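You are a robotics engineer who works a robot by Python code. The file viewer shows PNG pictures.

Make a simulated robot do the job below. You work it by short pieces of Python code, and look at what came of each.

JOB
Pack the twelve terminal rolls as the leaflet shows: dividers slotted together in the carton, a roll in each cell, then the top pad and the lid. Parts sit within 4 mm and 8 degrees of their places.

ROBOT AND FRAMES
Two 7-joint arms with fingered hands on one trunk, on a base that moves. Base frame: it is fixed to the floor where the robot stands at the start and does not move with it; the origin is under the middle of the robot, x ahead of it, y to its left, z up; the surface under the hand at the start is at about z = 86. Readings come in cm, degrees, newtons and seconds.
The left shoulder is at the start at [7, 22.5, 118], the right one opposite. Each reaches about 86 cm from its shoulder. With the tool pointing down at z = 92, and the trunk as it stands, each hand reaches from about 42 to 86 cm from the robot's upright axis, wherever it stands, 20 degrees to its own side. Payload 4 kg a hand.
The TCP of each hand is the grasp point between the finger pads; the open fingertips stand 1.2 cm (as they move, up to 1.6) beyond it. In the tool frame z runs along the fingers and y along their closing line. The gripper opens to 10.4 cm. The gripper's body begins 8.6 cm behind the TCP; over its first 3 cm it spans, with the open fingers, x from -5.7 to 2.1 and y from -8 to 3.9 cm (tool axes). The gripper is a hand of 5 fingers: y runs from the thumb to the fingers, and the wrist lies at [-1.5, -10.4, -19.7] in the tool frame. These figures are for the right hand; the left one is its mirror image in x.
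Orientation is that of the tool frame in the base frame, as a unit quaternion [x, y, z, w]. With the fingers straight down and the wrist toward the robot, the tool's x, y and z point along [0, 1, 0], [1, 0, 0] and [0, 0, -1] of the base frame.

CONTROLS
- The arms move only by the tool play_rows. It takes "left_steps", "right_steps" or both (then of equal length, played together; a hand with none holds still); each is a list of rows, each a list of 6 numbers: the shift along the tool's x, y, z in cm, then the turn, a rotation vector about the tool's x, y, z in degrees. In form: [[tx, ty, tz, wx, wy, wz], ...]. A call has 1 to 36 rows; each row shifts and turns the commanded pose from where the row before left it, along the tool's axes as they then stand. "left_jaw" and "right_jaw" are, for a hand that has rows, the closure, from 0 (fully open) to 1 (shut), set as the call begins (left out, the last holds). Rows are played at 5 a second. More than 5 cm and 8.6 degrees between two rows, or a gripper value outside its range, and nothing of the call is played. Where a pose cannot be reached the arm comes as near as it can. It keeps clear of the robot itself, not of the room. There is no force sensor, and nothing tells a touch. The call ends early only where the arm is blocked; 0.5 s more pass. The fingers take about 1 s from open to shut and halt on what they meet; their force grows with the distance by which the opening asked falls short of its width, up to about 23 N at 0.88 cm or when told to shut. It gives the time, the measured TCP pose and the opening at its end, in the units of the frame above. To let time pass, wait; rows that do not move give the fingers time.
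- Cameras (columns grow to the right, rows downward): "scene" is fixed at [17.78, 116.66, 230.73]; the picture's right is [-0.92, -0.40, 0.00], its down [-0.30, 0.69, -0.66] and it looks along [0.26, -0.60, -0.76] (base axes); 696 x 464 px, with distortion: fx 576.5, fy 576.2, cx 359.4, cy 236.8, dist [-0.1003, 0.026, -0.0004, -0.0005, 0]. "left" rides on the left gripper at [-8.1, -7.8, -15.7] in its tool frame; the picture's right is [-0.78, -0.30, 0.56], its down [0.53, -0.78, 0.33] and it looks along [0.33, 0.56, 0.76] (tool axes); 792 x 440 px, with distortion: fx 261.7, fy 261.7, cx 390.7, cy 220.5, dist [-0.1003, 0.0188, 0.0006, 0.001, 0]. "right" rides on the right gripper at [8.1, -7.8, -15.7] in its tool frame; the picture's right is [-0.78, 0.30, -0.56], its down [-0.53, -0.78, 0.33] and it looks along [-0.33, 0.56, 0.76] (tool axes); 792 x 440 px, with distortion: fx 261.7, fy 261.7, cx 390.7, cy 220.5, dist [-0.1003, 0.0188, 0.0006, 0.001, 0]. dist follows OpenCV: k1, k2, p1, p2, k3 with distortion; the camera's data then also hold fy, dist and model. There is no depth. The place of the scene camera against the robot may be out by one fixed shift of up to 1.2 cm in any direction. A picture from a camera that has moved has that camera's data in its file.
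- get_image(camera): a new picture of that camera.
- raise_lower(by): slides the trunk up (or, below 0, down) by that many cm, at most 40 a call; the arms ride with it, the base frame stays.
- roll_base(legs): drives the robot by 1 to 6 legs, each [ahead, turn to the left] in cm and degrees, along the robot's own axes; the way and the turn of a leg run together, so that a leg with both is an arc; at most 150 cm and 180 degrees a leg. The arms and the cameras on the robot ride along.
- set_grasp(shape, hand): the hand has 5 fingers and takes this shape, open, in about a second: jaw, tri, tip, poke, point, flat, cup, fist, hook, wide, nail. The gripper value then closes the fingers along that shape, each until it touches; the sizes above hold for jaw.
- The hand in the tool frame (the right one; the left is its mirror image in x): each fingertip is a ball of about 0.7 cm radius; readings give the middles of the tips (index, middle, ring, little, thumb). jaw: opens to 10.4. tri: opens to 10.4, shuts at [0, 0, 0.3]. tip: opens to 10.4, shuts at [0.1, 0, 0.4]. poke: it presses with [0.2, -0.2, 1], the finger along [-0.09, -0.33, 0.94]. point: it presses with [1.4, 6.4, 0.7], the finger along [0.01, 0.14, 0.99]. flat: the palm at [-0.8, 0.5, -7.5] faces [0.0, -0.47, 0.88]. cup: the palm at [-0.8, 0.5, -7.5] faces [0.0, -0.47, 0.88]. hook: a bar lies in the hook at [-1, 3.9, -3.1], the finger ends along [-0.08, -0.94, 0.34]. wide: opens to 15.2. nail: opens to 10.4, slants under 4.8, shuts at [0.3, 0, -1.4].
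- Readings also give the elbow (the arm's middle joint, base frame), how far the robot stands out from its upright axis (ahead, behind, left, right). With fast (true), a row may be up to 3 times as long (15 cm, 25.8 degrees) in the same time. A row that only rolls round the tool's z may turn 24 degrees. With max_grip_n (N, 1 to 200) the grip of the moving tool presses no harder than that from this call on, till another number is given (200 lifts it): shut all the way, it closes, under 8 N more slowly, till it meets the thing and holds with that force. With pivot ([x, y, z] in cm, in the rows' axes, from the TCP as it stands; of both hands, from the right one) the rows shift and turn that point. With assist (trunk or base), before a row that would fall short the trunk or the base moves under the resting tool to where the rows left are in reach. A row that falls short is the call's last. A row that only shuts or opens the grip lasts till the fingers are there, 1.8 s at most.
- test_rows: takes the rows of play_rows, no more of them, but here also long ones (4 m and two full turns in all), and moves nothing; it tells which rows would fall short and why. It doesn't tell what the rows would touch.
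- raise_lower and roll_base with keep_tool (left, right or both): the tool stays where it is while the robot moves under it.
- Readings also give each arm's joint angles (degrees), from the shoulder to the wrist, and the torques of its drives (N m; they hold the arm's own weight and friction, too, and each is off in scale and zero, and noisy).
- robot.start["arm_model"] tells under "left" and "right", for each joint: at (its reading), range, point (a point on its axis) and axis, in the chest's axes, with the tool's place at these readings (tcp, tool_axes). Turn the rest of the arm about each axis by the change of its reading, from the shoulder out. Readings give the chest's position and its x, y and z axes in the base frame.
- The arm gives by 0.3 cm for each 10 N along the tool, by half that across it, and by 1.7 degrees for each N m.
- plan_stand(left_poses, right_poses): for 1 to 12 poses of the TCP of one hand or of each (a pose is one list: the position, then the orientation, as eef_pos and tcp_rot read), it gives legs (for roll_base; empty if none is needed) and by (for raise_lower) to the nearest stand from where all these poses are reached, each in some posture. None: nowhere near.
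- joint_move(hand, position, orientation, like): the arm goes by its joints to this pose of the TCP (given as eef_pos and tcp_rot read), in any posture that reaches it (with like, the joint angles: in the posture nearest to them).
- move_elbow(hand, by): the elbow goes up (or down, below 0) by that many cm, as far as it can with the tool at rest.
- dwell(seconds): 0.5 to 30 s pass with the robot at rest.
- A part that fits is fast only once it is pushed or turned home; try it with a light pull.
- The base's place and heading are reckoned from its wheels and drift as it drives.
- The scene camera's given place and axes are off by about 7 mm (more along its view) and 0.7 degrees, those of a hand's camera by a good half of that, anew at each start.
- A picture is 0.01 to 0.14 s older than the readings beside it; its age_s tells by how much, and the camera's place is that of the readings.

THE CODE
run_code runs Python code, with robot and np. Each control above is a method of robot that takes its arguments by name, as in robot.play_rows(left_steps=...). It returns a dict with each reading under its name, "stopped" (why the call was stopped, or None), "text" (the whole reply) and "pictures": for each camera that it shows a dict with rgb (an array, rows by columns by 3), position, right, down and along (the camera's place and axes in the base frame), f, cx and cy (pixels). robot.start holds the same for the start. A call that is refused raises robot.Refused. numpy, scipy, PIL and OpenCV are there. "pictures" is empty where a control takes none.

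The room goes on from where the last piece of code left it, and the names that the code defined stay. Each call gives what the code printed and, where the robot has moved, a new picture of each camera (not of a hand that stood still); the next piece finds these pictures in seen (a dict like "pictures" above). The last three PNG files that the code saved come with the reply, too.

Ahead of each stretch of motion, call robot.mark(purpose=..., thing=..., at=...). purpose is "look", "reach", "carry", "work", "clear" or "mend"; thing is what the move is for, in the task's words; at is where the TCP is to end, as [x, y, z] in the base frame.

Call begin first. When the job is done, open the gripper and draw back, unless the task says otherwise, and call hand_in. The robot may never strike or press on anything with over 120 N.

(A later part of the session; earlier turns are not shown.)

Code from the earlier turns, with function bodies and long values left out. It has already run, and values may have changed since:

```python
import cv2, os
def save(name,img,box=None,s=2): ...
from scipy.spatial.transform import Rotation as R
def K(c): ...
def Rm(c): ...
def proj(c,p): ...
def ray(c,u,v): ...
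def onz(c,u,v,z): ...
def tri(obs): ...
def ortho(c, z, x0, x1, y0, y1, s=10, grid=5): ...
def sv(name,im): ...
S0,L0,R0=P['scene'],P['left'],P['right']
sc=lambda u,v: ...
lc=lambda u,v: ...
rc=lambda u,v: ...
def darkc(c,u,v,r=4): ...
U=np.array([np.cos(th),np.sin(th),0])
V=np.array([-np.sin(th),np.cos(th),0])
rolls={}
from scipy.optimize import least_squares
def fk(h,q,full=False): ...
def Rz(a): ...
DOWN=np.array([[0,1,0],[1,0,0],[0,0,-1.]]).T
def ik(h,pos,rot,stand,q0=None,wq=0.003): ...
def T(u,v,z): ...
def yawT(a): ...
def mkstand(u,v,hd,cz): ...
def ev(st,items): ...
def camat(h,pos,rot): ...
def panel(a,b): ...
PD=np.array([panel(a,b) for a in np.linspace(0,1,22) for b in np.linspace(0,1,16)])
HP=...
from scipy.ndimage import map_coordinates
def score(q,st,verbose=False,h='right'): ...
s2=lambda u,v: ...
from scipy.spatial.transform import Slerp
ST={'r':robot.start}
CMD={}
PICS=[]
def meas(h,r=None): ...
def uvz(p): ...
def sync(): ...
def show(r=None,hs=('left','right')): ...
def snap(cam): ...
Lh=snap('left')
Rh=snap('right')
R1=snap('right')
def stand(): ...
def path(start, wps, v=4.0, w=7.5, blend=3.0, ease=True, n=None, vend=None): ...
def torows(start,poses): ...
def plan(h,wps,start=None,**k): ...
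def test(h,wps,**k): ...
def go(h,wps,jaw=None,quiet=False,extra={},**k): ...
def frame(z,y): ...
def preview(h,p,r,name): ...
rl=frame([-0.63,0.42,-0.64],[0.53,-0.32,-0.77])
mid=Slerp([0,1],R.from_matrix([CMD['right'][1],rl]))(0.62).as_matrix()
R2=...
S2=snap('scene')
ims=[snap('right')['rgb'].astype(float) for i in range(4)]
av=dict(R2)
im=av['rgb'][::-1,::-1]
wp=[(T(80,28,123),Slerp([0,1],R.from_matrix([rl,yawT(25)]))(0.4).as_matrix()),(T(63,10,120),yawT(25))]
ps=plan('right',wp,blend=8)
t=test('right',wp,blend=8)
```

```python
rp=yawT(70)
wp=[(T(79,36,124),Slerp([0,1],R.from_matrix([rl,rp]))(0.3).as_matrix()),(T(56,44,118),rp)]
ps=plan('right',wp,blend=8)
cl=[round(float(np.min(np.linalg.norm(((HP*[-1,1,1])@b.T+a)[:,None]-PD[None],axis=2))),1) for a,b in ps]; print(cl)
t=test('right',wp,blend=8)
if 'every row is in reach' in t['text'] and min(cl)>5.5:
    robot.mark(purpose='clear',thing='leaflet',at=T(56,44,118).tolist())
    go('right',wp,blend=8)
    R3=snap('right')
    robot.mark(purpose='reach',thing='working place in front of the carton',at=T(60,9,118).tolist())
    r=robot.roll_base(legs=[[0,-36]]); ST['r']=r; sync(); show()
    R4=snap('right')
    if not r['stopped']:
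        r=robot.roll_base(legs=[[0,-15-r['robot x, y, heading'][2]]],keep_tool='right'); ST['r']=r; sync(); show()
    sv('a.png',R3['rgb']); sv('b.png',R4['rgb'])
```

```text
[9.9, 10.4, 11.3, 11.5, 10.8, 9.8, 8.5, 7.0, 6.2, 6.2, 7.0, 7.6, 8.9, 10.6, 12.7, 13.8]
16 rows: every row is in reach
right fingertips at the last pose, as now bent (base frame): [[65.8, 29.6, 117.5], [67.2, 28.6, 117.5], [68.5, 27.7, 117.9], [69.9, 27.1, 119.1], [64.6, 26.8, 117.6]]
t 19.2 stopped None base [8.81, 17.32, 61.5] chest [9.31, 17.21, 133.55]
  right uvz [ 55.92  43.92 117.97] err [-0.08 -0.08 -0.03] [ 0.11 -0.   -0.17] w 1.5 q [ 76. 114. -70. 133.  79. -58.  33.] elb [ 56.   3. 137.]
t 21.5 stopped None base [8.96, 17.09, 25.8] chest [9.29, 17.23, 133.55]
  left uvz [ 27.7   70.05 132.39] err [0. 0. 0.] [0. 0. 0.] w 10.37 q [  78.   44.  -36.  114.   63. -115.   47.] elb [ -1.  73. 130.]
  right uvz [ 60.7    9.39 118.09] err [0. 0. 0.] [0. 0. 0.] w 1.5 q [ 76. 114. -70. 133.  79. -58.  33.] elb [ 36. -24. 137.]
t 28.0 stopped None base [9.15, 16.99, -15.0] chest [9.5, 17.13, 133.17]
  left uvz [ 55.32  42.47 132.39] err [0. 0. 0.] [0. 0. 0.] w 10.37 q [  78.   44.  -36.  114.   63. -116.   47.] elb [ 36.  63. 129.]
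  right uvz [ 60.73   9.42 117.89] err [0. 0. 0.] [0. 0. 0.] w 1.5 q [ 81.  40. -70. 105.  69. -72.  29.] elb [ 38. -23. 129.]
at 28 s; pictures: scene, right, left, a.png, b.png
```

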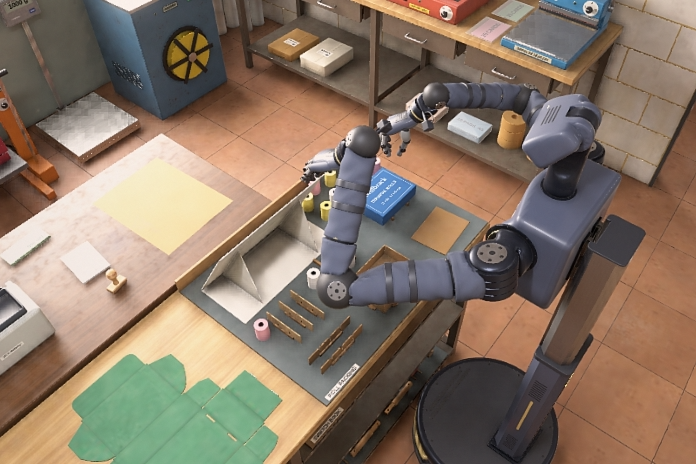

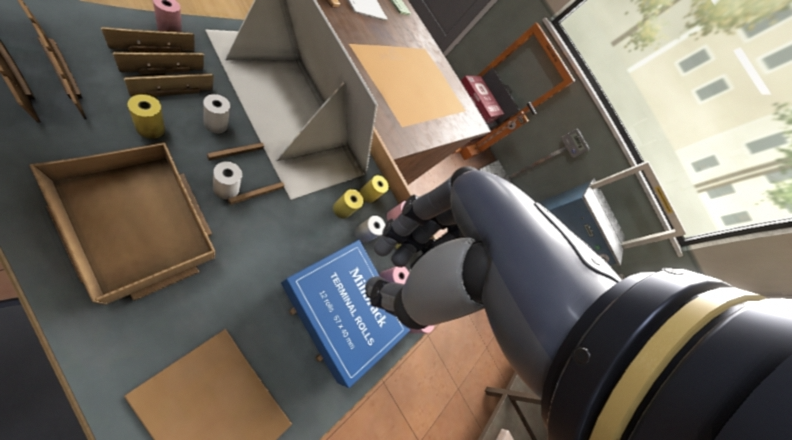

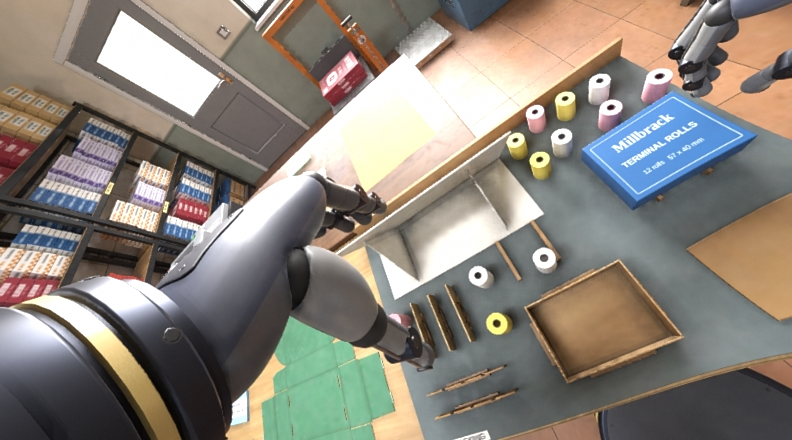

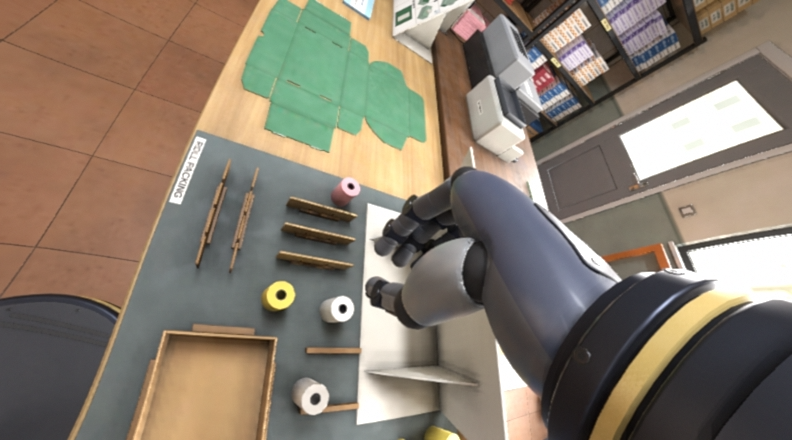

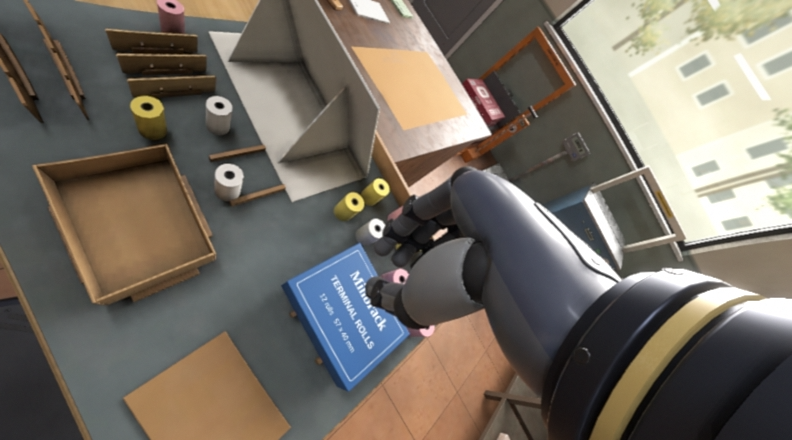

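```python
L5=snap('left'); R5=snap('right'); S5=snap('scene')
for c,n in ((S0,'scene'),(L0,'left'),(R0,'right')): c['name']=n
views={'S0':(S0,None),'S2':(S2,None),'L0':(L0,0),'R0':(R0,0),'Lh':(Lh,0),'Rh':(Rh,0),'R1':(R1,1),'R2':(R2,1),'R3':(R3,1),'R4':(R4,2),'L5':(L5,3),'R5':(R5,3)}
def lin(img): return (img.astype(np.float32)/255)**2.2
def hole(c,p,search=1.2,dbg=False):
    # centre of a roll's dark hole, in a top-down patch at the roll top's height
    s=20; h=2.0+search; n=int(2*h*s)
    xs=p[0]+(np.arange(n)-n/2+.5)/s; ys=p[1]+(np.arange(n)-n/2+.5)/s
    X,Y=np.meshgrid(xs,ys,indexing='ij')
    uv=proj(c,np.c_[X.ravel(),Y.ravel(),np.full(X.size,p[2])]).astype(np.float32).reshape(n,n,2)
    u0=uv[n//2,n//2]; H,W=c['rgb'].shape[:2]
    if not(6<u0[0]<W-6 and 6<u0[1]<H-6): return None
    d=p-c['position']
    if d@c['along']/np.linalg.norm(d)<0.42: return None
    g=cv2.remap(c['rgb'][...,0].astype(np.float32),uv[...,0],uv[...,1],cv2.INTER_CUBIC)
    yy,xx=np.mgrid[-34:35,-34:35]; rr=np.hypot(xx,yy)/s
    tm=np.where(rr<0.6,0,1).astype(np.float32); mk=(rr<1.6).astype(np.float32)
    res=np.nan_to_num(cv2.matchTemplate(g,tm,cv2.TM_CCOEFF_NORMED,mask=mk),nan=-1,posinf=-1,neginf=-1)
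    i,j=np.unravel_index(res.argmax(),res.shape); sc_=res.max(); i+=34; j+=34
    if sc_<0.78: return None
    I,J=np.mgrid[:n,:n]
    for it in range(4):
        rr=np.hypot(I-i,J-j)/s; hi=np.median(g[(rr>1.1)&(rr<1.5)]); lo=g[rr<.4].min()
        m=np.clip((hi*.8+lo*.2-g)/(hi-lo)/.6,0,1)*(rr<1.15); i=(m*I).sum()/m.sum(); j=(m*J).sum()/m.sum()
    if hi<120 or lo>hi*.5: return None
    q=np.array([p[0]+(i-n/2+.5)/s,p[1]+(j-n/2+.5)/s,p[2]])
    return proj(c,q)[0]
OBS=[]
for vn,(c,ss) in views.items():
    got=[]
    for k,p in rolls.items():
        o=hole(c,np.r_[p[:2],92.95],search=2.0)
        if o is not None: OBS.append((vn,k,o,0.25)); got.append(k)
    print(vn,got)
def corr(c,d):
    c=dict(c); M=Rm(c); c['position']=c['position']+M.T@d[:3]
    M=(M.T@R.from_rotvec(np.radians(d[3:])).as_matrix()).T; c['right'],c['down'],c['along']=M; return c
def xform(c,s):
    c=dict(c); A=Rz(s[2]); o=np.array([9.4,17.1,0]); c['position']=A@(c['position']-o)+o+[s[0],s[1],0]
    c['right'],c['down'],c['along']=Rm(c)@A.T; return c
CAL={'left':np.zeros(6),'right':np.zeros(6),'scene':np.zeros(6)}; SES={}; PER={}; LM={k:np.r_[p[:2],92.95] for k,p in rolls.items()}
REF=3
def cam(vn):
    c,ss=views[vn]; c=corr(c,CAL[c['name']]+PER.get(vn,0))
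    return xform(c,SES[ss]) if ss in SES else c
def ba(extra=None,pp=0.05,pr=0.1,verbose=True):
    vs=[v for v in views if views[v][1] is not None and any(o[0]==v for o in OBS)]; ss=sorted({views[v][1] for v in vs}-{REF}); lk=sorted({o[1] for o in OBS})
    x0=np.r_[CAL['left'],CAL['right'],CAL['scene'],np.ravel([SES.get(s,np.zeros(3)) for s in ss]),np.ravel([PER.get(v,np.zeros(6)) for v in vs]),np.ravel([LM[k] for k in lk])]
    grp={v:[o for o in OBS if o[0]==v] for v in views}; grp={k:v for k,v in grp.items() if v}
    def un(x):
        CAL['left'],CAL['right'],CAL['scene']=x[:6],x[6:12],x[12:18]; i=18
        SES.clear()
        for s in ss: SES[s]=x[i:i+3]; i+=3
        for v in vs: PER[v]=x[i:i+6]; i+=6
        for k in lk: LM[k]=x[i:i+3]; i+=3
    def f(x):
        un(x); r=[]
        for v,os_ in grp.items():
            r.append(((proj(cam(v),[LM[o[1]] for o in os_])-[o[2] for o in os_])/np.array([[o[3]] for o in os_])).ravel())
        r+=[CAL['left']/np.array([.3]*3+[.35]*3),CAL['right']/np.array([.3]*3+[.35]*3),CAL['scene']/np.array([1.5]*3+[1.5]*3)]
        r+=[SES[s]/2 for s in ss]+[PER[v]/np.array([pp]*3+[pr]*3) for v in vs]
        z=np.array([LM[k][2] for k in lk if k in rolls]); r.append((z-z.mean())/.02)
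        if extra: r.append(extra())
        return np.concatenate(r)
    s=least_squares(f,x0,loss='soft_l1',f_scale=1.5,x_scale=0.1,max_nfev=25); un(s.x)
    sd=np.sqrt(np.diag(np.linalg.pinv(s.jac.T@s.jac)))
    if verbose:
        for i,k in enumerate(CAL): print(k,CAL[k],'sd',sd[6*i:6*i+6])
        print(SES)
        for v,os_ in grp.items():
            e=proj(cam(v),[LM[o[1]] for o in os_])-[o[2] for o in os_]; print(v,PER.get(v),' '.join('%s:%.1f'%(o[1],np.linalg.norm(a)) for o,a in zip(os_,e)))
        for i,k in enumerate(lk): print(k,uvz(LM[k]),sd[len(sd)-3*len(lk)+3*i:][:3])
ba()
```

```text
S0 ['P1', 'W1', 'Y1', 'W2', 'Y2', 'W3', 'P2', 'Y4', 'P3', 'W4', 'P4']
S2 ['P1', 'W1', 'Y1', 'W2', 'Y2', 'W3', 'P2', 'Y4', 'P3', 'W4', 'P4']
L0 ['P1', 'W1', 'Y1', 'W2', 'Y2', 'Y3', 'W3', 'P2', 'Y4', 'P3']
R0 ['W1', 'Y1', 'W2', 'Y2', 'Y3', 'W3', 'P2', 'Y4', 'P3', 'W4']
Lh ['P1', 'W1', 'Y1', 'W2', 'Y2', 'Y3', 'W3', 'P2', 'Y4', 'P3', 'W4', 'P4']
Rh ['W1', 'Y1', 'W2', 'Y2', 'Y3', 'W3', 'P2', 'Y4', 'P3', 'W4', 'P4']
R1 ['W1', 'Y1']
R2 ['P2', 'Y4', 'W4', 'P4']
R3 ['P1', 'W1', 'Y1', 'W2']
R4 ['W1', 'Y1', 'W2', 'Y2', 'Y3', 'W3']
L5 ['W1', 'Y1', 'W2', 'Y2', 'Y3', 'W3', 'P2', 'Y4', 'P3', 'W4', 'P4']
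R5 ['W1', 'Y1', 'W2', 'Y2', 'Y3', 'W3', 'P3']
left [-0.01 -0.1   0.19 -0.13  0.09 -0.42] sd [0.19 0.19 0.22 0.16 0.13 0.15]
right [ 0.33  0.31  0.2   0.01 -0.37 -0.07] sd [0.18 0.13 0.2  0.13 0.11 0.14]
scene [-0.03  0.18 -0.18 -0.13 -0.06 -0.43] sd [0.72 0.58 0.67 0.17 0.22 0.22]
{0: array([0.14, 0.1 , 0.37]), 1: array([-0.03,  0.17,  0.91]), 2: array([0.08, 0.1 , 0.5 ])}
S0 None P1:0.0 W1:0.1 Y1:0.1 W2:0.1 Y2:0.0 W3:0.1 P2:0.1 Y4:0.0 P3:0.1 W4:0.1 P4:0.1
S2 None P1:0.0 W1:0.0 Y1:0.1 W2:0.1 Y2:0.0 W3:0.0 P2:0.1 Y4:0.0 P3:0.0 W4:0.1 P4:0.1
L0 [-0.01  0.    0.02 -0.04 -0.03  0.02] P1:0.0 W1:0.0 Y1:0.0 W2:0.1 Y2:0.1 Y3:0.1 W3:0.0 P2:0.0 Y4:0.0 P3:0.0
R0 [ 0.01 -0.01 -0.01  0.05  0.03  0.03] W1:0.0 Y1:0.0 W2:0.0 Y2:0.0 Y3:0.0 W3:0.0 P2:0.1 Y4:0.0 P3:0.0 W4:0.0
Lh [-0.01  0.   -0.01  0.02 -0.02  0.01] P1:0.1 W1:0.0 Y1:0.1 W2:0.1 Y2:0.0 Y3:0.1 W3:0.1 P2:0.1 Y4:0.0 P3:0.1 W4:0.1 P4:0.0
Rh [ 0.03  0.   -0.02  0.03  0.04  0.01] W1:0.1 Y1:0.1 W2:0.1 Y2:0.1 Y3:0.1 W3:0.1 P2:0.1 Y4:0.0 P3:0.1 W4:0.0 P4:0.0
R1 [ 0.02 -0.    0.    0.    0.08 -0.05] W1:0.0 Y1:0.1
R2 [-0.01  0.    0.02 -0.01 -0.09 -0.01] P2:0.1 Y4:0.0 W4:0.1 P4:0.0
R3 [-0.01  0.01 -0.   -0.05 -0.04 -0.01] P1:0.1 W1:0.1 Y1:0.1 W2:0.0
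R4 [-0.01  0.01  0.02 -0.04 -0.01 -0.03] W1:0.1 Y1:0.0 W2:0.0 Y2:0.0 Y3:0.0 W3:0.1
L5 [ 0.02 -0.01 -0.    0.01  0.06 -0.06] W1:0.1 Y1:0.0 W2:0.1 Y2:0.0 Y3:0.0 W3:0.1 P2:0.1 Y4:0.1 P3:0.0 W4:0.1 P4:0.1
R5 [-0.01 -0.01  0.01  0.01 -0.03  0.06] W1:0.0 Y1:0.1 W2:0.1 Y2:0.0 Y3:0.0 W3:0.0 P3:0.1
P1 [62.68 67.21 92.72] [0.25 0.27 0.24]
P2 [90.56 14.04 92.72] [0.2  0.19 0.24]
P3 [80.31  3.1  92.72] [0.18 0.17 0.24]
P4 [80.31 -7.15 92.72] [0.2  0.17 0.24]
W1 [63.42 44.33 92.72] [0.2  0.2  0.24]
W2 [60.38 31.48 92.72] [0.17 0.17 0.24]
W3 [80.93 13.98 92.72] [0.19 0.17 0.24]
W4 [87.56 -0.06 92.72] [0.2  0.18 0.24]
Y1 [53.45 45.32 92.72] [0.19 0.2  0.24]
Y2 [79.07 20.51 92.72] [0.19 0.18 0.24]
Y3 [86.93 21.53 92.72] [0.2  0.19 0.24]
Y4 [88.82  7.44 92.72] [0.2  0.18 0.24]
at 28 s; pictures: none, as the robot has not moved
```

```python
OBS[:]=[(a,b,c,0.09) for a,b,c,d in OBS]; ba(verbose=False); print(CAL,SES,uvz(LM['W1']))
def orthoT(c,z,u0,u1,v0,v1,s=30,grid=1,gain=1.0):
    us=u1-(np.arange(int((u1-u0)*s))+.5)/s; vs=v1-(np.arange(int((v1-v0)*s))+.5)/s
    X,Y=np.meshgrid(us,vs,indexing='ij')
    uv=proj(c,np.outer(X.ravel(),U)+np.outer(Y.ravel(),V)+[0,0,z]).astype(np.float32).reshape(X.shape+(2,))
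    im=np.ascontiguousarray(cv2.remap(c['rgb'],uv[...,0],uv[...,1],cv2.INTER_CUBIC))
    if gain!=1: im=np.clip(im*gain,0,255).astype(np.uint8)
    if grid:
        for x in np.arange(np.ceil(u0/grid)*grid,u1,grid):
            r=int(round((u1-x)*s-.5)); cv2.putText(im,'%g'%x,(2,r+4),0,0.35,(255,0,0),1)
            for y in np.arange(np.ceil(v0/grid)*grid,v1,grid):
                q=int(round((v1-y)*s-.5)); im[max(r-1,0):r+1,max(q-1,0):q+1]=(0,255,255)
        for y in np.arange(np.ceil(v0/grid)*grid,v1,grid):
            r=int(round((v1-y)*s-.5)); cv2.putText(im,'%g'%y,(r-7,12),0,0.35,(255,0,0),1)
    return im
def tile(ims,nc):
    h=max(i.shape[0] for i in ims); w=max(i.shape[1] for i in ims); nr=-(-len(ims)//nc); o=np.zeros((h*nr,w*nc,3),np.uint8)
    for k,i in enumerate(ims): o[k//nc*h:k//nc*h+i.shape[0],k%nc*w:k%nc*w+i.shape[1]]=i
    return o
sv('a.png',tile([orthoT(cam(v),90.3,36,70,44,70,20,2) for v in ('L5','R3','R1','R5','S2','Lh')],3))
sv('b.png',tile([orthoT(cam(v),91.3,37,57,18,42,26,1) for v in ('L5','L0','R5','R3')],2))
```

```text
{'left': array([-0.08, -0.19,  0.26, -0.12,  0.15, -0.4 ]), 'right': array([ 0.37,  0.24,  0.24, -0.05, -0.36, -0.07]), 'scene': array([-0.14,  0.32,  0.05, -0.06, -0.04, -0.41])} {0: array([0.12, 0.07, 0.38]), 1: array([0.02, 0.12, 0.92]), 2: array([0.09, 0.09, 0.5 ])} [63.51 44.3  92.74]
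at 28 s; pictures: a.png, b.png
```

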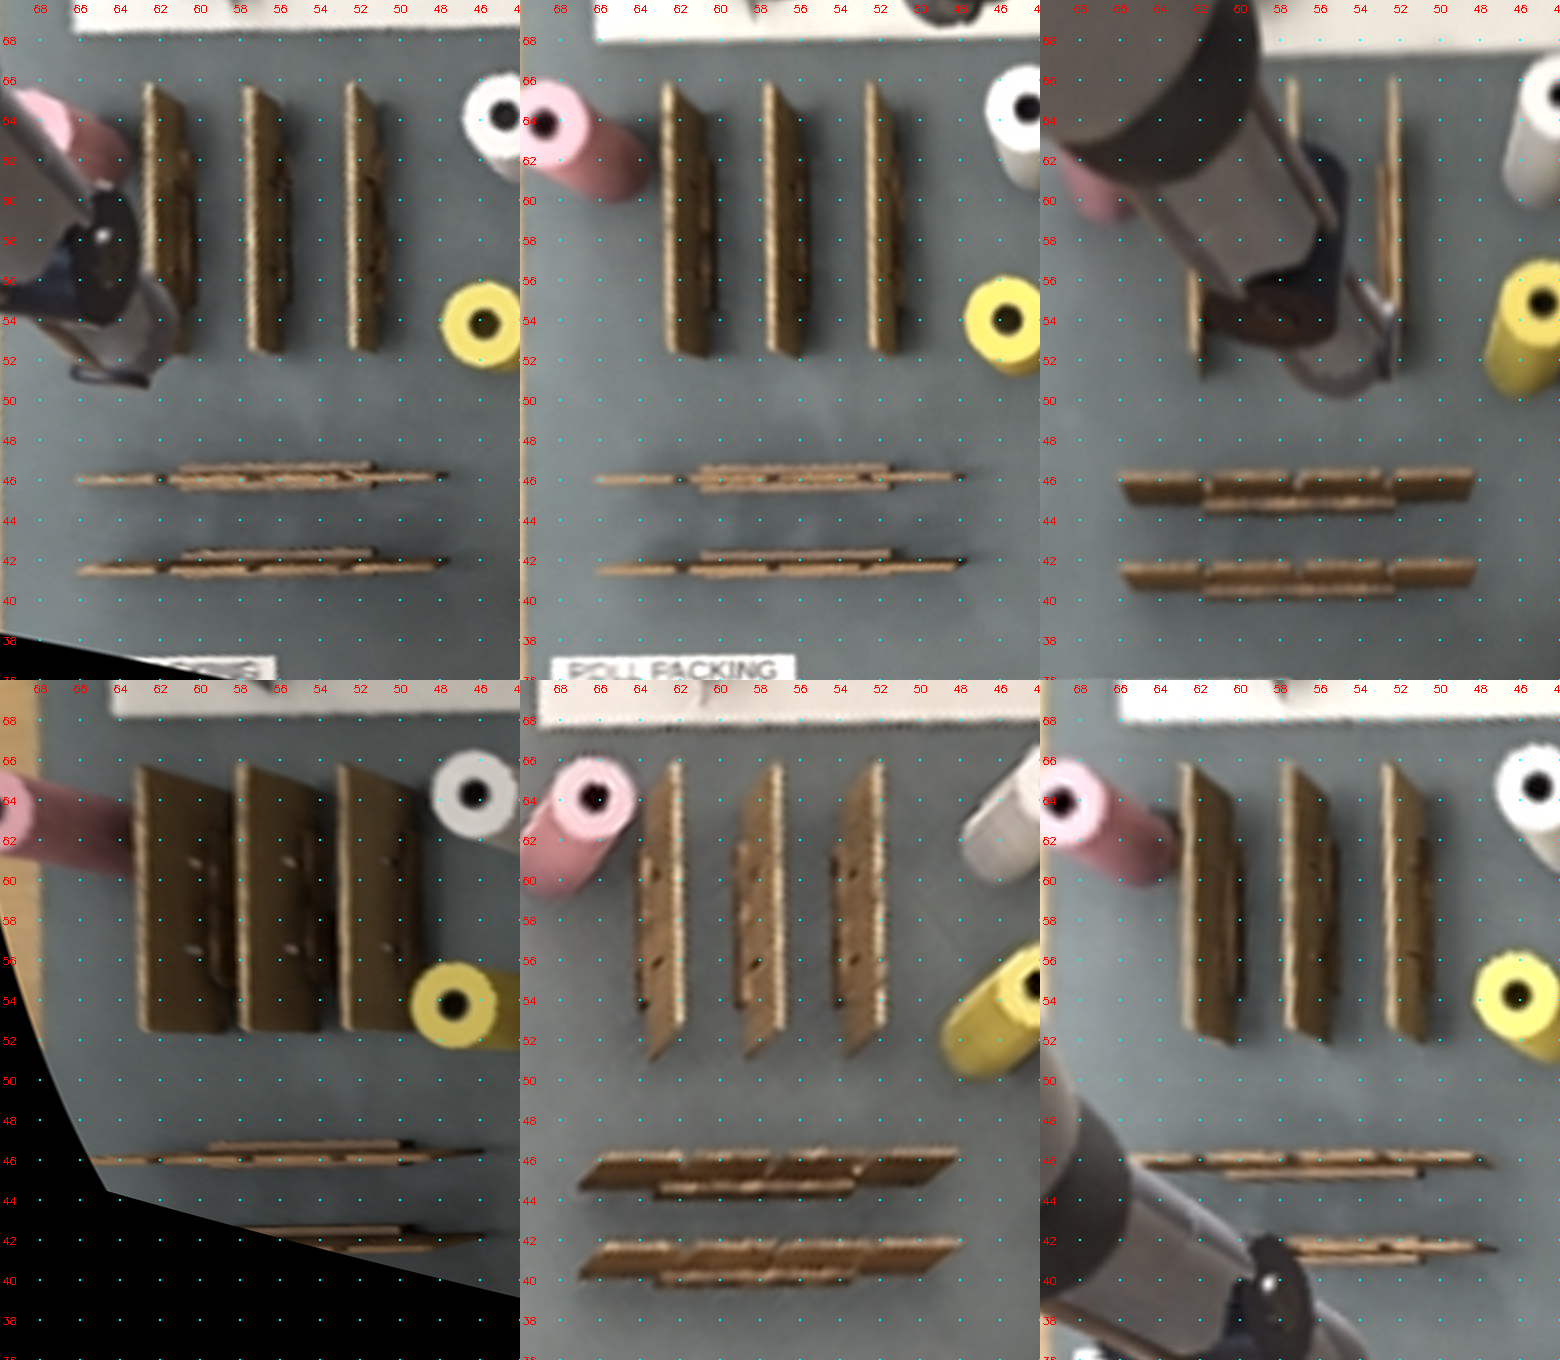

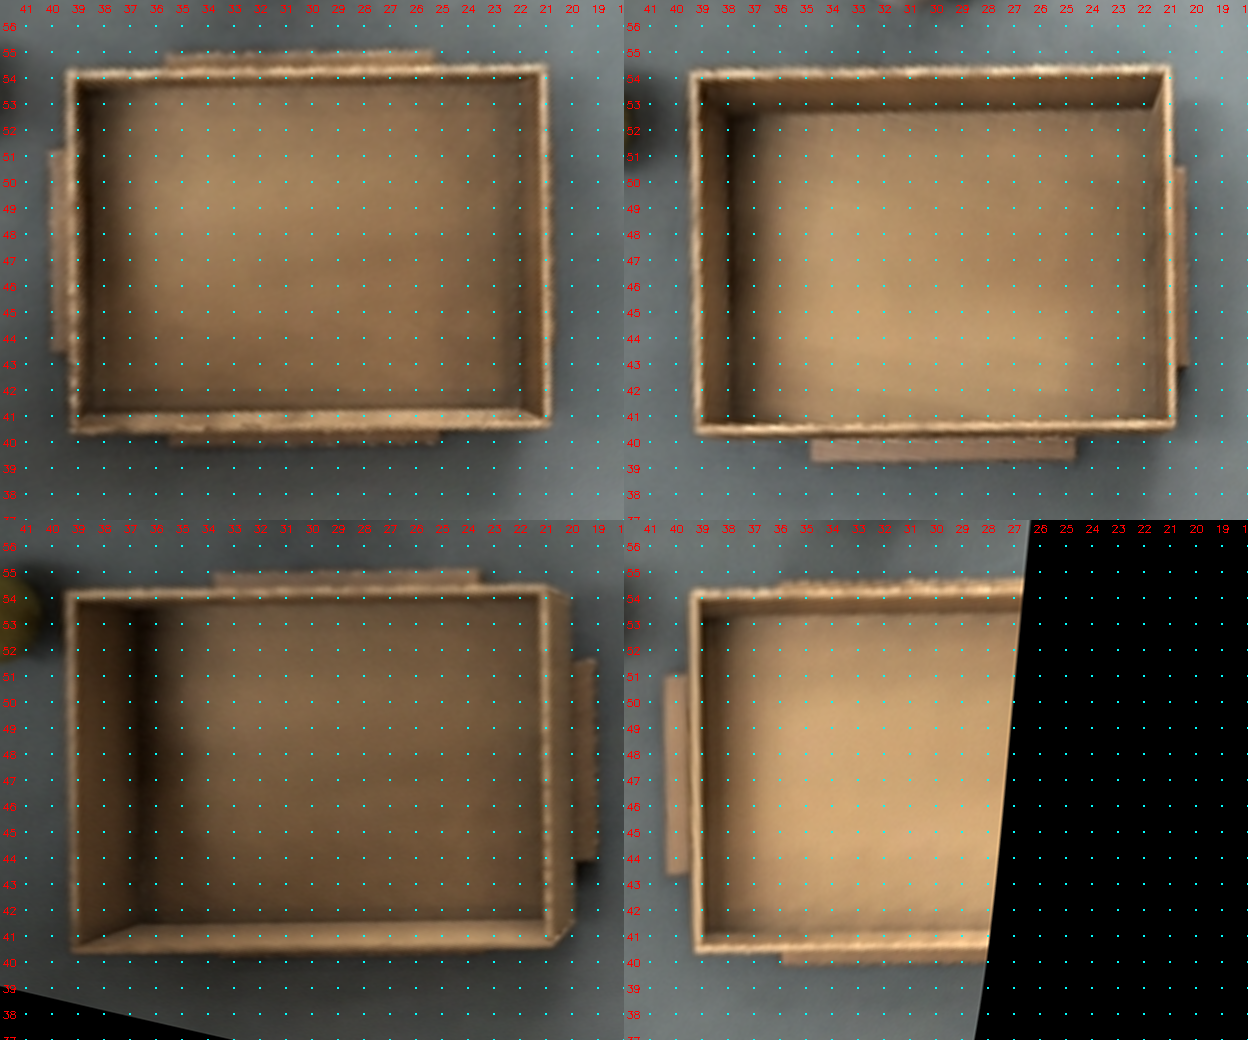

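```python
from scipy.ndimage import gaussian_filter1d
def samp(c,pts,ch=None):
    sh=pts.shape[:-1]; uv=proj(c,pts.reshape(-1,3))
    im=c['rgb'].astype(float); g=im[...,0] if ch is None else im@np.array(ch,float)
    return map_coordinates(g,[uv[:,1],uv[:,0]],order=3,mode='constant',cval=np.nan).reshape(sh)
def ridge(c,A,B,w=0.7,n=25):
    d=(B-A)/np.linalg.norm(B-A); nn=np.cross([0,0,1],d); t=np.linspace(0,1,n); o=np.arange(-w,w+1e-6,0.02)
    g=samp(c,A+t[:,None,None]*(B-A)+o[None,:,None]*nn)
    pr=g.mean(0)
    if np.isnan(pr).any(): return None
    pr=gaussian_filter1d(pr,2); k=pr.argmax()
    if k<3 or k>len(o)-4: return None
    return (A+B)/2+nn*o[k],pr[k]-max(pr[:k].min(),pr[k:].min())
def fitline(vs,A,B,segs=((.05,.3),(.36,.64),(.7,.95)),z=None,w=0.7,minc=12):
    # A,B in uvz; returns offset across (left of A->B), angle, z
    A=T(*A); B=T(*B); d=(B-A)/np.linalg.norm(B-A); nn=np.cross([0,0,1],d); M=(A+B)/2; rows=[]; rhs=[]; tags=[]
    for v in vs:
        c=cam(v) if isinstance(v,str) else v
        for a,b in segs:
            r=ridge(c,A+a*(B-A),A+b*(B-A),w)
            if r is None or r[1]<minc: continue
            p=r[0]; ry=p-c['position']; ry/=ry[2]
            rows.append([1,(p-M)@d,-(ry@nn)]); rhs.append((p-M)@nn); tags.append(v if isinstance(v,str) else '')
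    rows=np.array(rows); rhs=np.array(rhs)
    if z is not None: s=least_squares(lambda x:rows@np.r_[x,z-A[2]]-rhs,np.zeros(2),loss='soft_l1',f_scale=.03); x=np.r_[s.x,z-A[2]]
    else: s=least_squares(lambda x:rows@x-rhs,np.zeros(3),loss='soft_l1',f_scale=.03); x=s.x
    print('  mid',uvz(M+nn*x[0]+[0,0,x[2]]),'ang %.2f'%(np.degrees(np.arctan2(d@V,d@U))+np.degrees(x[1])),' '.join('%s:%.2f'%(t,e) for t,e in zip(tags,s.fun)))
    return uvz(M+nn*x[0]+[0,0,x[2]]),np.degrees(np.arctan2(d@V,d@U))+np.degrees(x[1])
vs=['L5','L0','Lh','R5','R4','R0','Rh','S2']
print('carton')
fitline(vs,(54.3,21,91.3),(54.3,39.2,91.3)); fitline(vs,(40.5,21,91.3),(40.5,39.2,91.3))
fitline(vs,(40.5,21,91.3),(54.3,21,91.3)); fitline(vs,(40.5,39.25,91.3),(54.3,39.25,91.3))
print('long')
for u in (41.6,46.1): fitline(['L5','R3','R1','S2','R5'],(u,48.3,90.5),(u,66,90.5),segs=((.02,.2),(.8,.98)))
print('short')
for v in (52.3,57.3,62.3): fitline(['L5','R3','R1','S2','R5','L0','Lh'],(52.5,v,90.5),(65.8,v,90.5))
```

```text
carton
  mid [54.28 30.1  91.22] ang 90.84 L5:-0.01 L5:-0.01 L5:0.00 L0:-0.01 L0:-0.00 L0:0.00 Lh:0.00 Lh:-0.01 Lh:0.01 R5:0.01 R5:0.01 R5:-0.00 R4:-0.01 R4:0.01 R4:-0.00 R0:-0.02 R0:-0.01 R0:0.02 Rh:0.02 Rh:0.00 Rh:-0.01 S2:0.04 S2:0.00 S2:-0.03
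  mid [40.64 30.1  91.18] ang 90.85 L5:-0.01 L5:0.08 L5:0.07 L0:-0.06 L0:-0.04 L0:-0.03 Lh:-0.05 Lh:-0.02 Lh:-0.03 R5:0.10 R5:0.13 R5:0.06 R4:0.02 R4:-0.01 R4:-0.04 R0:0.00 Rh:-0.01 Rh:-0.03 Rh:-0.04 S2:0.02 S2:0.08 S2:0.09
  mid [47.4  21.   91.34] ang 0.76 L5:-0.03 L5:-0.03 L5:-0.03 L0:-0.01 L0:-0.01 L0:-0.01 Lh:-0.01 Lh:-0.01 Lh:-0.03 R5:0.05 R5:0.03 R5:0.03 R4:0.01 R4:-0.01 R4:0.01 R0:-0.00 R0:0.02 R0:0.02 Rh:-0.01 Rh:-0.01 Rh:-0.01 S2:0.03 S2:0.01 S2:0.05
  mid [47.4  39.22 91.28] ang 0.76 L5:0.01 L5:-0.03 L5:-0.01 L0:-0.01 L0:0.01 L0:0.01 Lh:-0.03 Lh:-0.05 Lh:-0.01 R5:0.02 R5:0.00 R5:0.00 R4:0.00 R4:0.00 R4:0.00 R0:-0.00 Rh:0.00 Rh:0.00 Rh:0.02 S2:0.12 S2:-0.00
long
  mid [41.58 57.15 90.74] ang 90.64 L5:-0.02 L5:-0.00 R3:0.00 R3:0.02 R1:0.01 R1:-0.02 S2:0.01 S2:0.00
  mid [46.08 57.15 90.84] ang 90.68 L5:-0.01 L5:0.01 R3:0.01 R3:0.02 R1:0.01 R1:-0.01 S2:0.01 S2:-0.02 R5:-0.03
short
  mid [59.15 52.28 90.79] ang 0.64 L5:0.02 L5:0.01 L5:0.02 R3:-0.00 R3:0.01 R3:-0.01 R1:-0.02 R1:0.01 R1:-0.00 S2:-0.00 S2:-0.01 S2:-0.01 R5:-0.03 R5:-0.02 R5:-0.01 L0:-0.01 L0:0.02 L0:0.01 Lh:0.03 Lh:0.01 Lh:-0.02
  mid [59.15 57.3  90.81] ang 0.68 L5:0.03 L5:0.04 L5:0.03 R3:0.01 R3:0.02 R3:-0.01 R1:0.02 S2:-0.01 S2:-0.02 S2:-0.03 R5:-0.00 R5:-0.03 R5:-0.02 L0:-0.01 L0:-0.02 L0:0.02 Lh:-0.01 Lh:-0.01 Lh:-0.00
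  mid [59.15 62.3  90.81] ang 0.30 L5:0.03 L5:0.05 R3:0.02 R3:0.00 R3:-0.04 R1:-0.01 S2:0.01 S2:-0.03 S2:-0.04 R5:-0.01 R5:-0.03 R5:-0.06 L0:-0.04 L0:0.00 L0:0.03 Lh:0.01 Lh:0.03 Lh:0.04
at 28 s; pictures: none, as the robot has not moved
```

```python
U0,V0=U.copy(),V.copy()
TH=-14.27; U=Rz(TH)[:,0].copy(); V=Rz(TH)[:,1].copy()
def old(u,v,z): return uvz(u*U0+v*V0+[0,0,z])
def yawT(a): return Rz(TH+a)@DOWN
def mkstand(u,v,hd,cz): p=T(u,v,0); return (p[0],p[1],hd+TH,cz)
def frame(z,y):
    z=np.array(z,float); z/=np.linalg.norm(z); y=np.array(y,float); y-=z*(y@z); y/=np.linalg.norm(y)
    return Rz(TH)@np.array([np.cross(y,z),y,z]).T
def show(r=None,hs=('left','right')):
    r=r or ST['r']
    print('t',r['t'],'stopped',r['stopped'],'base',r['robot x, y, heading'],'chest',r['chest position'])
    for h in hs:
        p,m=meas(h,r); print(' ',h,'uvz',uvz(p),'err',Rz(-TH)@(p-CMD[h][0]),Rz(-TH)@R.from_matrix(m@CMD[h][1].T).as_rotvec(degrees=True),'w',r[h+'_gripper_width'],'q',np.round(r[h+'_joint angles']),'elb',uvz(r[h+'_elbow']).round(0))
        print('   tips',r[h+'_fingertips'])
CART=old(47.44,30.11,91.28); LD=[old(46.08,57.15,90.8),old(41.58,57.15,90.8)]; SD=[old(59.15,v,90.8) for v in (52.29,57.3,62.3)]
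print(CART,LD,SD)
wp=[(T(LD[0][0],LD[0][1],99),yawT(0))]
t=test('left',wp)
if 'every row is in reach' in t['text']:
    robot.mark(purpose='reach',thing='first long divider',at=T(LD[0][0],LD[0][1],90).tolist())
    r=robot.set_grasp(shape='tri',hand='left'); ST['r']=r; show(r,('left',))
    go('left',wp,jaw=0.75)
    L6=snap('left'); R6=snap('right')
    save('a.png',L6['rgb'],(250,100,620,440),3.5)
```

```text
[47.82 29.5  91.28] [array([46.8 , 56.56, 90.8 ]), array([42.3 , 56.62, 90.8 ])] [array([59.81, 51.53, 90.8 ]), array([59.88, 56.54, 90.8 ]), array([59.94, 61.54, 90.8 ])]
11 rows: every row is in reach
left fingertips at the last pose, as now bent (base frame): [[64.8, 41.3, 98.6], [65.3, 42.9, 98.5], [65.8, 44.6, 98.9], [65.9, 46.1, 100.8], [53.6, 44.8, 98.7]]
t 28.9 stopped None base [9.15, 16.99, -15.0] chest [9.49, 17.14, 133.17]
  left uvz [ 55.83  41.8  132.39] err [-0.03  0.04  0.  ] [0. 0. 0.] w 10.22 q [  78.   44.  -36.  114.   63. -116.   47.] elb [ 37.  63. 129.]
   tips [[-0.78, 5.81, 0.4], [0.98, 5.97, 0.41], [2.5, -0.73, -5.27], [3.77, -0.94, -5.6], [-0.01, -5.84, 0.19]]
t 31.7 stopped None base [9.15, 16.99, -15.0] chest [9.36, 17.09, 132.84]
  left uvz [46.91 56.62 99.05] err [0.11 0.06 0.05] [ 0.14  0.18 -0.11] w 2.72 q [ 31.  91. -61. 126.  36. -41.  62.] elb [ 14.  74. 132.]
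   tips [[-0.82, 1.98, 0.48], [0.85, 2.03, 0.45], [2.52, -0.72, -5.59], [3.69, -0.8, -6.23], [-0.01, -2.03, 0.26]]
at 32 s; pictures: scene, left, a.png
```

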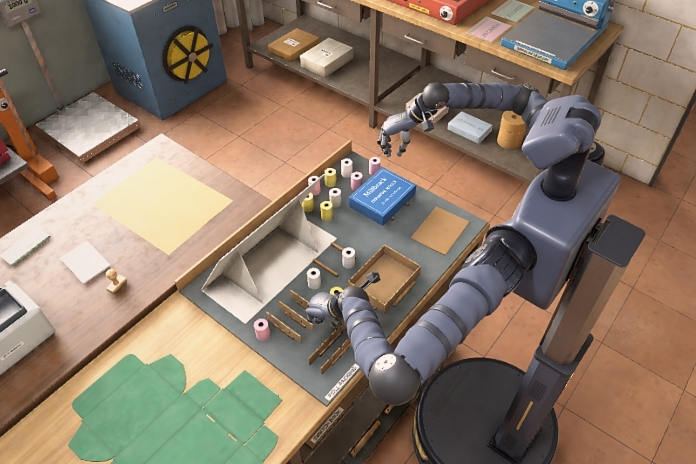

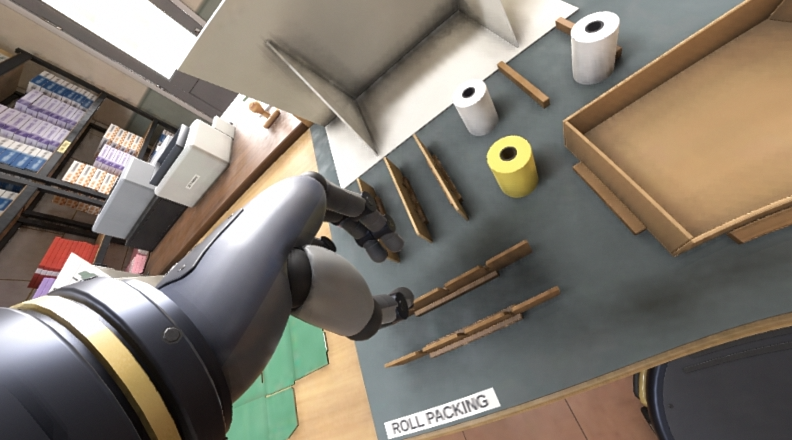

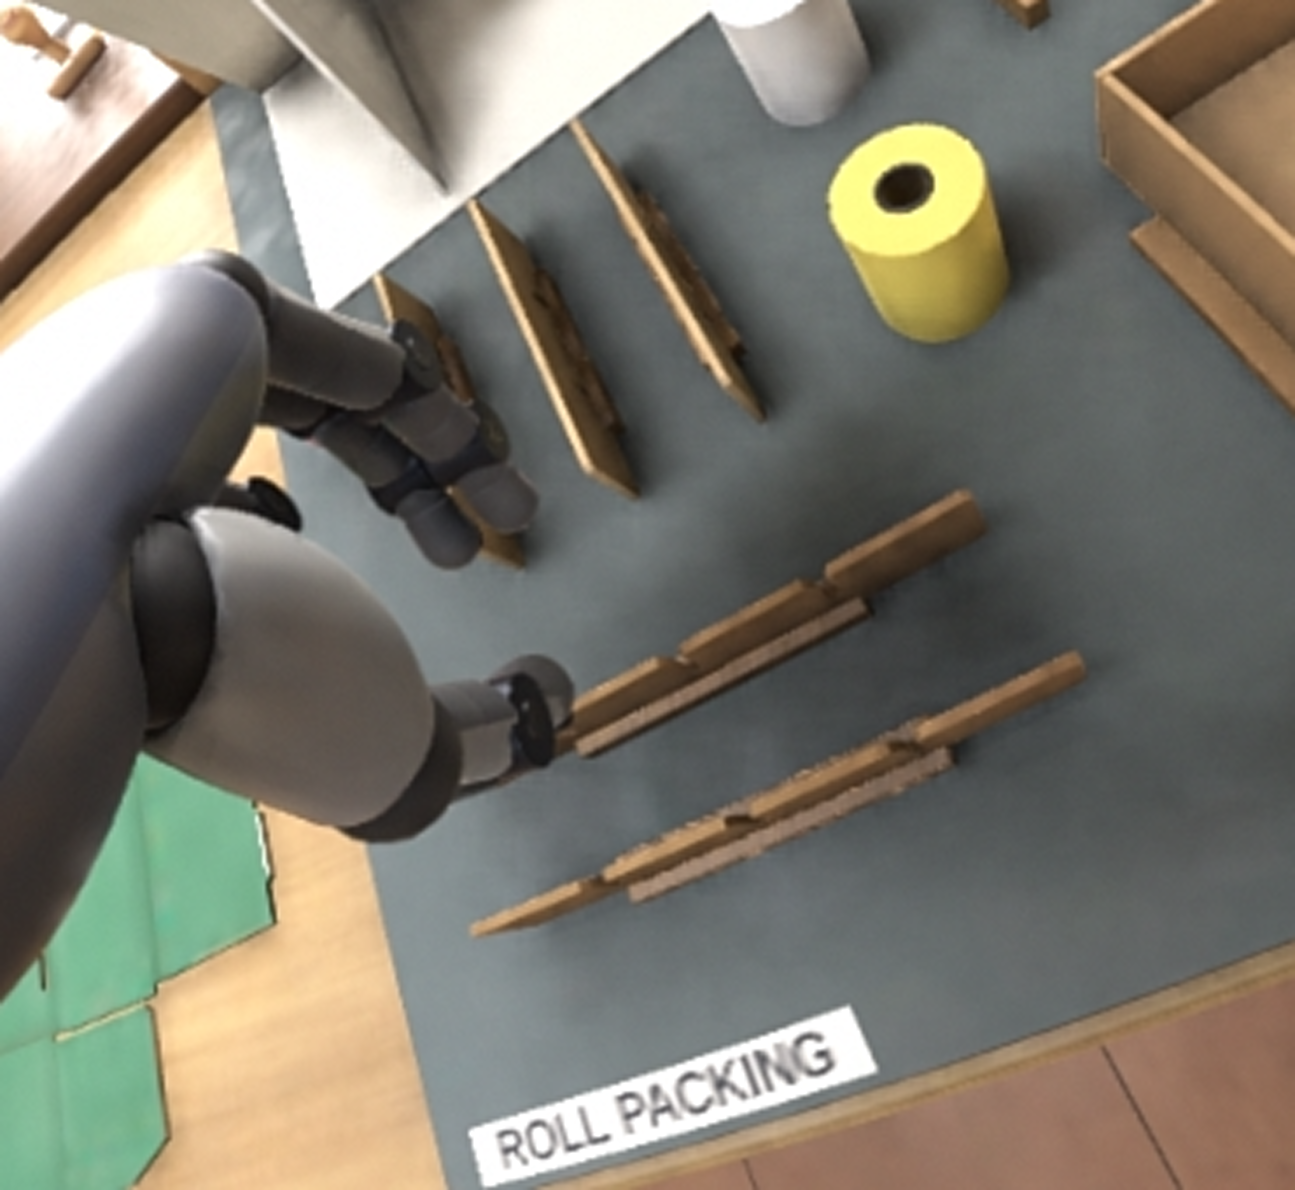

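```python
def addview(vn,c,names=None,ss=None,search=1.0,sig=0.12):
    views[vn]=(c,REF if ss is None else ss); got=[]; cc=cam(vn)
    for k in (names or PRESENT):
        o=hole(cc,LM[k],search=search)
        if o is not None: OBS.append((vn,k,o,sig)); got.append(k)
    return got
PRESENT=list(rolls)
print(addview('L6',L6))
def toolpose(c):
    # tool pose implied by the picture's own camera data and the nominal mount
    h=c['name']; o,M=MOUNT[h]; Rt=Rm(c).T@M; u,s,vt=np.linalg.svd(Rt); Rt=u@vt
    return c['position']-Rt@o,Rt
for h in ('left','right'):
    cs=[c for c in PICS if c['name']==h]
    for c in cs:
        p,m=meas(h,c['reading']); print(h,c['id'],m.T@(c['position']-p),(Rm(c)@m)[2].round(4).tolist(), m.T@(c['position']-c['cmd'][0]))
def draw(c,pts=(),balls=(),lines=(),box=None,s=5,gain=1):
    x0,y0,x1,y1=box or (0,0,c['rgb'].shape[1],c['rgb'].shape[0])
    im=cv2.resize(c['rgb'][y0:y1,x0:x1],None,fx=s,fy=s,interpolation=cv2.INTER_CUBIC)
    if gain!=1: im=(255*(im/255.)**(1/gain)).astype(np.uint8)
    f=lambda q:tuple(int(round(a*16)) for a in ((q[0]-x0+.5)*s-.5,(q[1]-y0+.5)*s-.5))
    for p in pts: cv2.circle(im,f(proj(c,p)[0]),32,(255,0,0),-1,cv2.LINE_AA,4)
    for p,r in balls:
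        d=p-c['position']; d/=np.linalg.norm(d); a=np.cross(d,[.3,.2,1]); a/=np.linalg.norm(a); b=np.cross(d,a)
        for q in proj(c,[p+r*(a*np.cos(t)+b*np.sin(t)) for t in np.linspace(0,6.283,24)]): cv2.circle(im,f(q),16,(0,255,0),-1,cv2.LINE_AA,4)
    for A,B in lines:
        for q in proj(c,np.linspace(A,B,max(2,int(np.linalg.norm(A-B)*3)))): cv2.circle(im,f(q),14,(0,255,255),-1,cv2.LINE_AA,4)
    return im
p,m=meas('left',L6['reading']); tips=np.array(L6['reading']['left_fingertips'])@m.T+p
sv('a.png',draw(cam('L6'),balls=[(tips[i],.7) for i in (0,1,4)],box=(340,200,440,330),s=9,gain=1.6))
```

```text
['W1', 'Y1', 'W2']
Traceback (most recent call last):
  File "code17", line 17, in <module>
    p,m=meas(h,c['reading']); print(h,c['id'],m.T@(c['position']-p),(Rm(c)@m)[2].round(4).tolist(), m.T@(c['position']-c['cmd'][0]))
        ~~~~^^^^^^^^^^^^^^^^
  File "code7", line 5, in meas
    r=r or ST['r']; return np.array(r[h+'_eef_pos'],float),R.from_quat(r[h+'_tcp_rot']).as_matrix()
                                    ~^^^^^^^^^^^^^^
KeyError: 'left_eef_pos'
at 32 s; pictures: none, as the robot has not moved
```

```python
print(L6['reading'])
def snap(cam):
    r=robot.get_image(camera=cam); c=r['pictures'][cam]; c['name']=cam; c['id']=len(PICS); c['cmd']=CMD.get(cam); c['reading']={k:v for k,v in ST['r'].items() if k!='pictures'}; PICS.append(c); return c
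L6['reading']=ST['r']; R6['reading']=ST['r']; L0['reading']=robot.start; R0['reading']=robot.start
for c in (L0,L6,R0,R6):
    h=c['name']; p,m=meas(h,c['reading']); print(h,m.T@(c['position']-p),(Rm(c)@m).round(4).tolist())
for c in PICS:
    if c['name']!='scene': print(c['name'],c['id'],c['cmd'][1].T@(c['position']-c['cmd'][0]))
def draw(c,pts=(),balls=(),lines=(),box=None,s=5,gain=1):
    x0,y0,x1,y1=box or (0,0,c['rgb'].shape[1],c['rgb'].shape[0])
    im=cv2.resize(c['rgb'][y0:y1,x0:x1],None,fx=s,fy=s,interpolation=cv2.INTER_CUBIC)
    if gain!=1: im=(255*(im/255.)**(1/gain)).astype(np.uint8)
    f=lambda q:tuple(int(round(a*16)) for a in ((q[0]-x0+.5)*s-.5,(q[1]-y0+.5)*s-.5))
    for p in pts: cv2.circle(im,f(proj(c,p)[0]),32,(255,0,0),-1,cv2.LINE_AA,4)
    for p,r in balls:
        d=p-c['position']; d/=np.linalg.norm(d); a=np.cross(d,[.3,.2,1]); a/=np.linalg.norm(a); b=np.cross(d,a)
        for q in proj(c,[p+r*(a*np.cos(t)+b*np.sin(t)) for t in np.linspace(0,6.283,24)]): cv2.circle(im,f(q),16,(0,255,0),-1,cv2.LINE_AA,4)
    for A,B in lines:
        for q in proj(c,np.linspace(A,B,max(2,int(np.linalg.norm(A-B)*3)))): cv2.circle(im,f(q),14,(0,255,255),-1,cv2.LINE_AA,4)
    return im
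ba(verbose=False); print(CAL,PER['L6'])
p,m=meas('left',L6['reading']); tips=np.array(L6['reading']['left_fingertips'])@m.T+p
sv('a.png',draw(cam('L6'),balls=[(tips[i],.7) for i in (0,1,4)],box=(340,200,440,330),s=9,gain=1.6))
```

```text
{'stopped': None, 'text': 'taken', 'taken': ''}
left [ -8.31  -7.9  -15.78] [[-0.7768, -0.2949, 0.5565], [0.5334, -0.7779, 0.3322], [0.3349, 0.5549, 0.7616]]
left [ -8.23  -7.75 -15.84] [[-0.7753, -0.2971, 0.5573], [0.5359, -0.7763, 0.3319], [0.3341, 0.5559, 0.7612]]
right [  8.17  -7.66 -15.75] [[-0.7752, 0.2979, -0.5572], [-0.5364, -0.7763, 0.3311], [-0.3339, 0.5555, 0.7615]]
right [  7.95  -7.58 -15.81] [[-0.7746, 0.2958, -0.559], [-0.5355, -0.777, 0.3309], [-0.3365, 0.5557, 0.7604]]
left 0 [ -8.27  -7.8  -30.7 ]
right 1 [  8.21  -7.68 -30.7 ]
right 2 [  8.03  -7.8  -15.78]
right 4 [  8.26  -7.73 -15.81]
right 6 [  8.26  -7.73 -15.81]
right 7 [  8.26  -7.73 -15.81]
right 8 [  8.26  -7.73 -15.81]
right 9 [  8.26  -7.73 -15.81]
right 10 [  8.13  -7.9  -15.77]
right 11 [  7.9   -7.75 -15.68]
left 12 [ -8.08  -7.69 -15.64]
right 13 [  7.96  -7.57 -15.82]
left 15 [ -8.19  -7.61 -15.89]
right 16 [  7.98  -7.58 -15.82]
{'left': array([-0.07, -0.18,  0.2 , -0.07,  0.18, -0.4 ]), 'right': array([ 0.42,  0.28,  0.19, -0.05, -0.34, -0.06]), 'scene': array([-0.06,  0.29,  0.19, -0.04, -0.05, -0.39])} [-0.02  0.03 -0.02 -0.01  0.04  0.02]
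at 32 s; pictures: a.png
```

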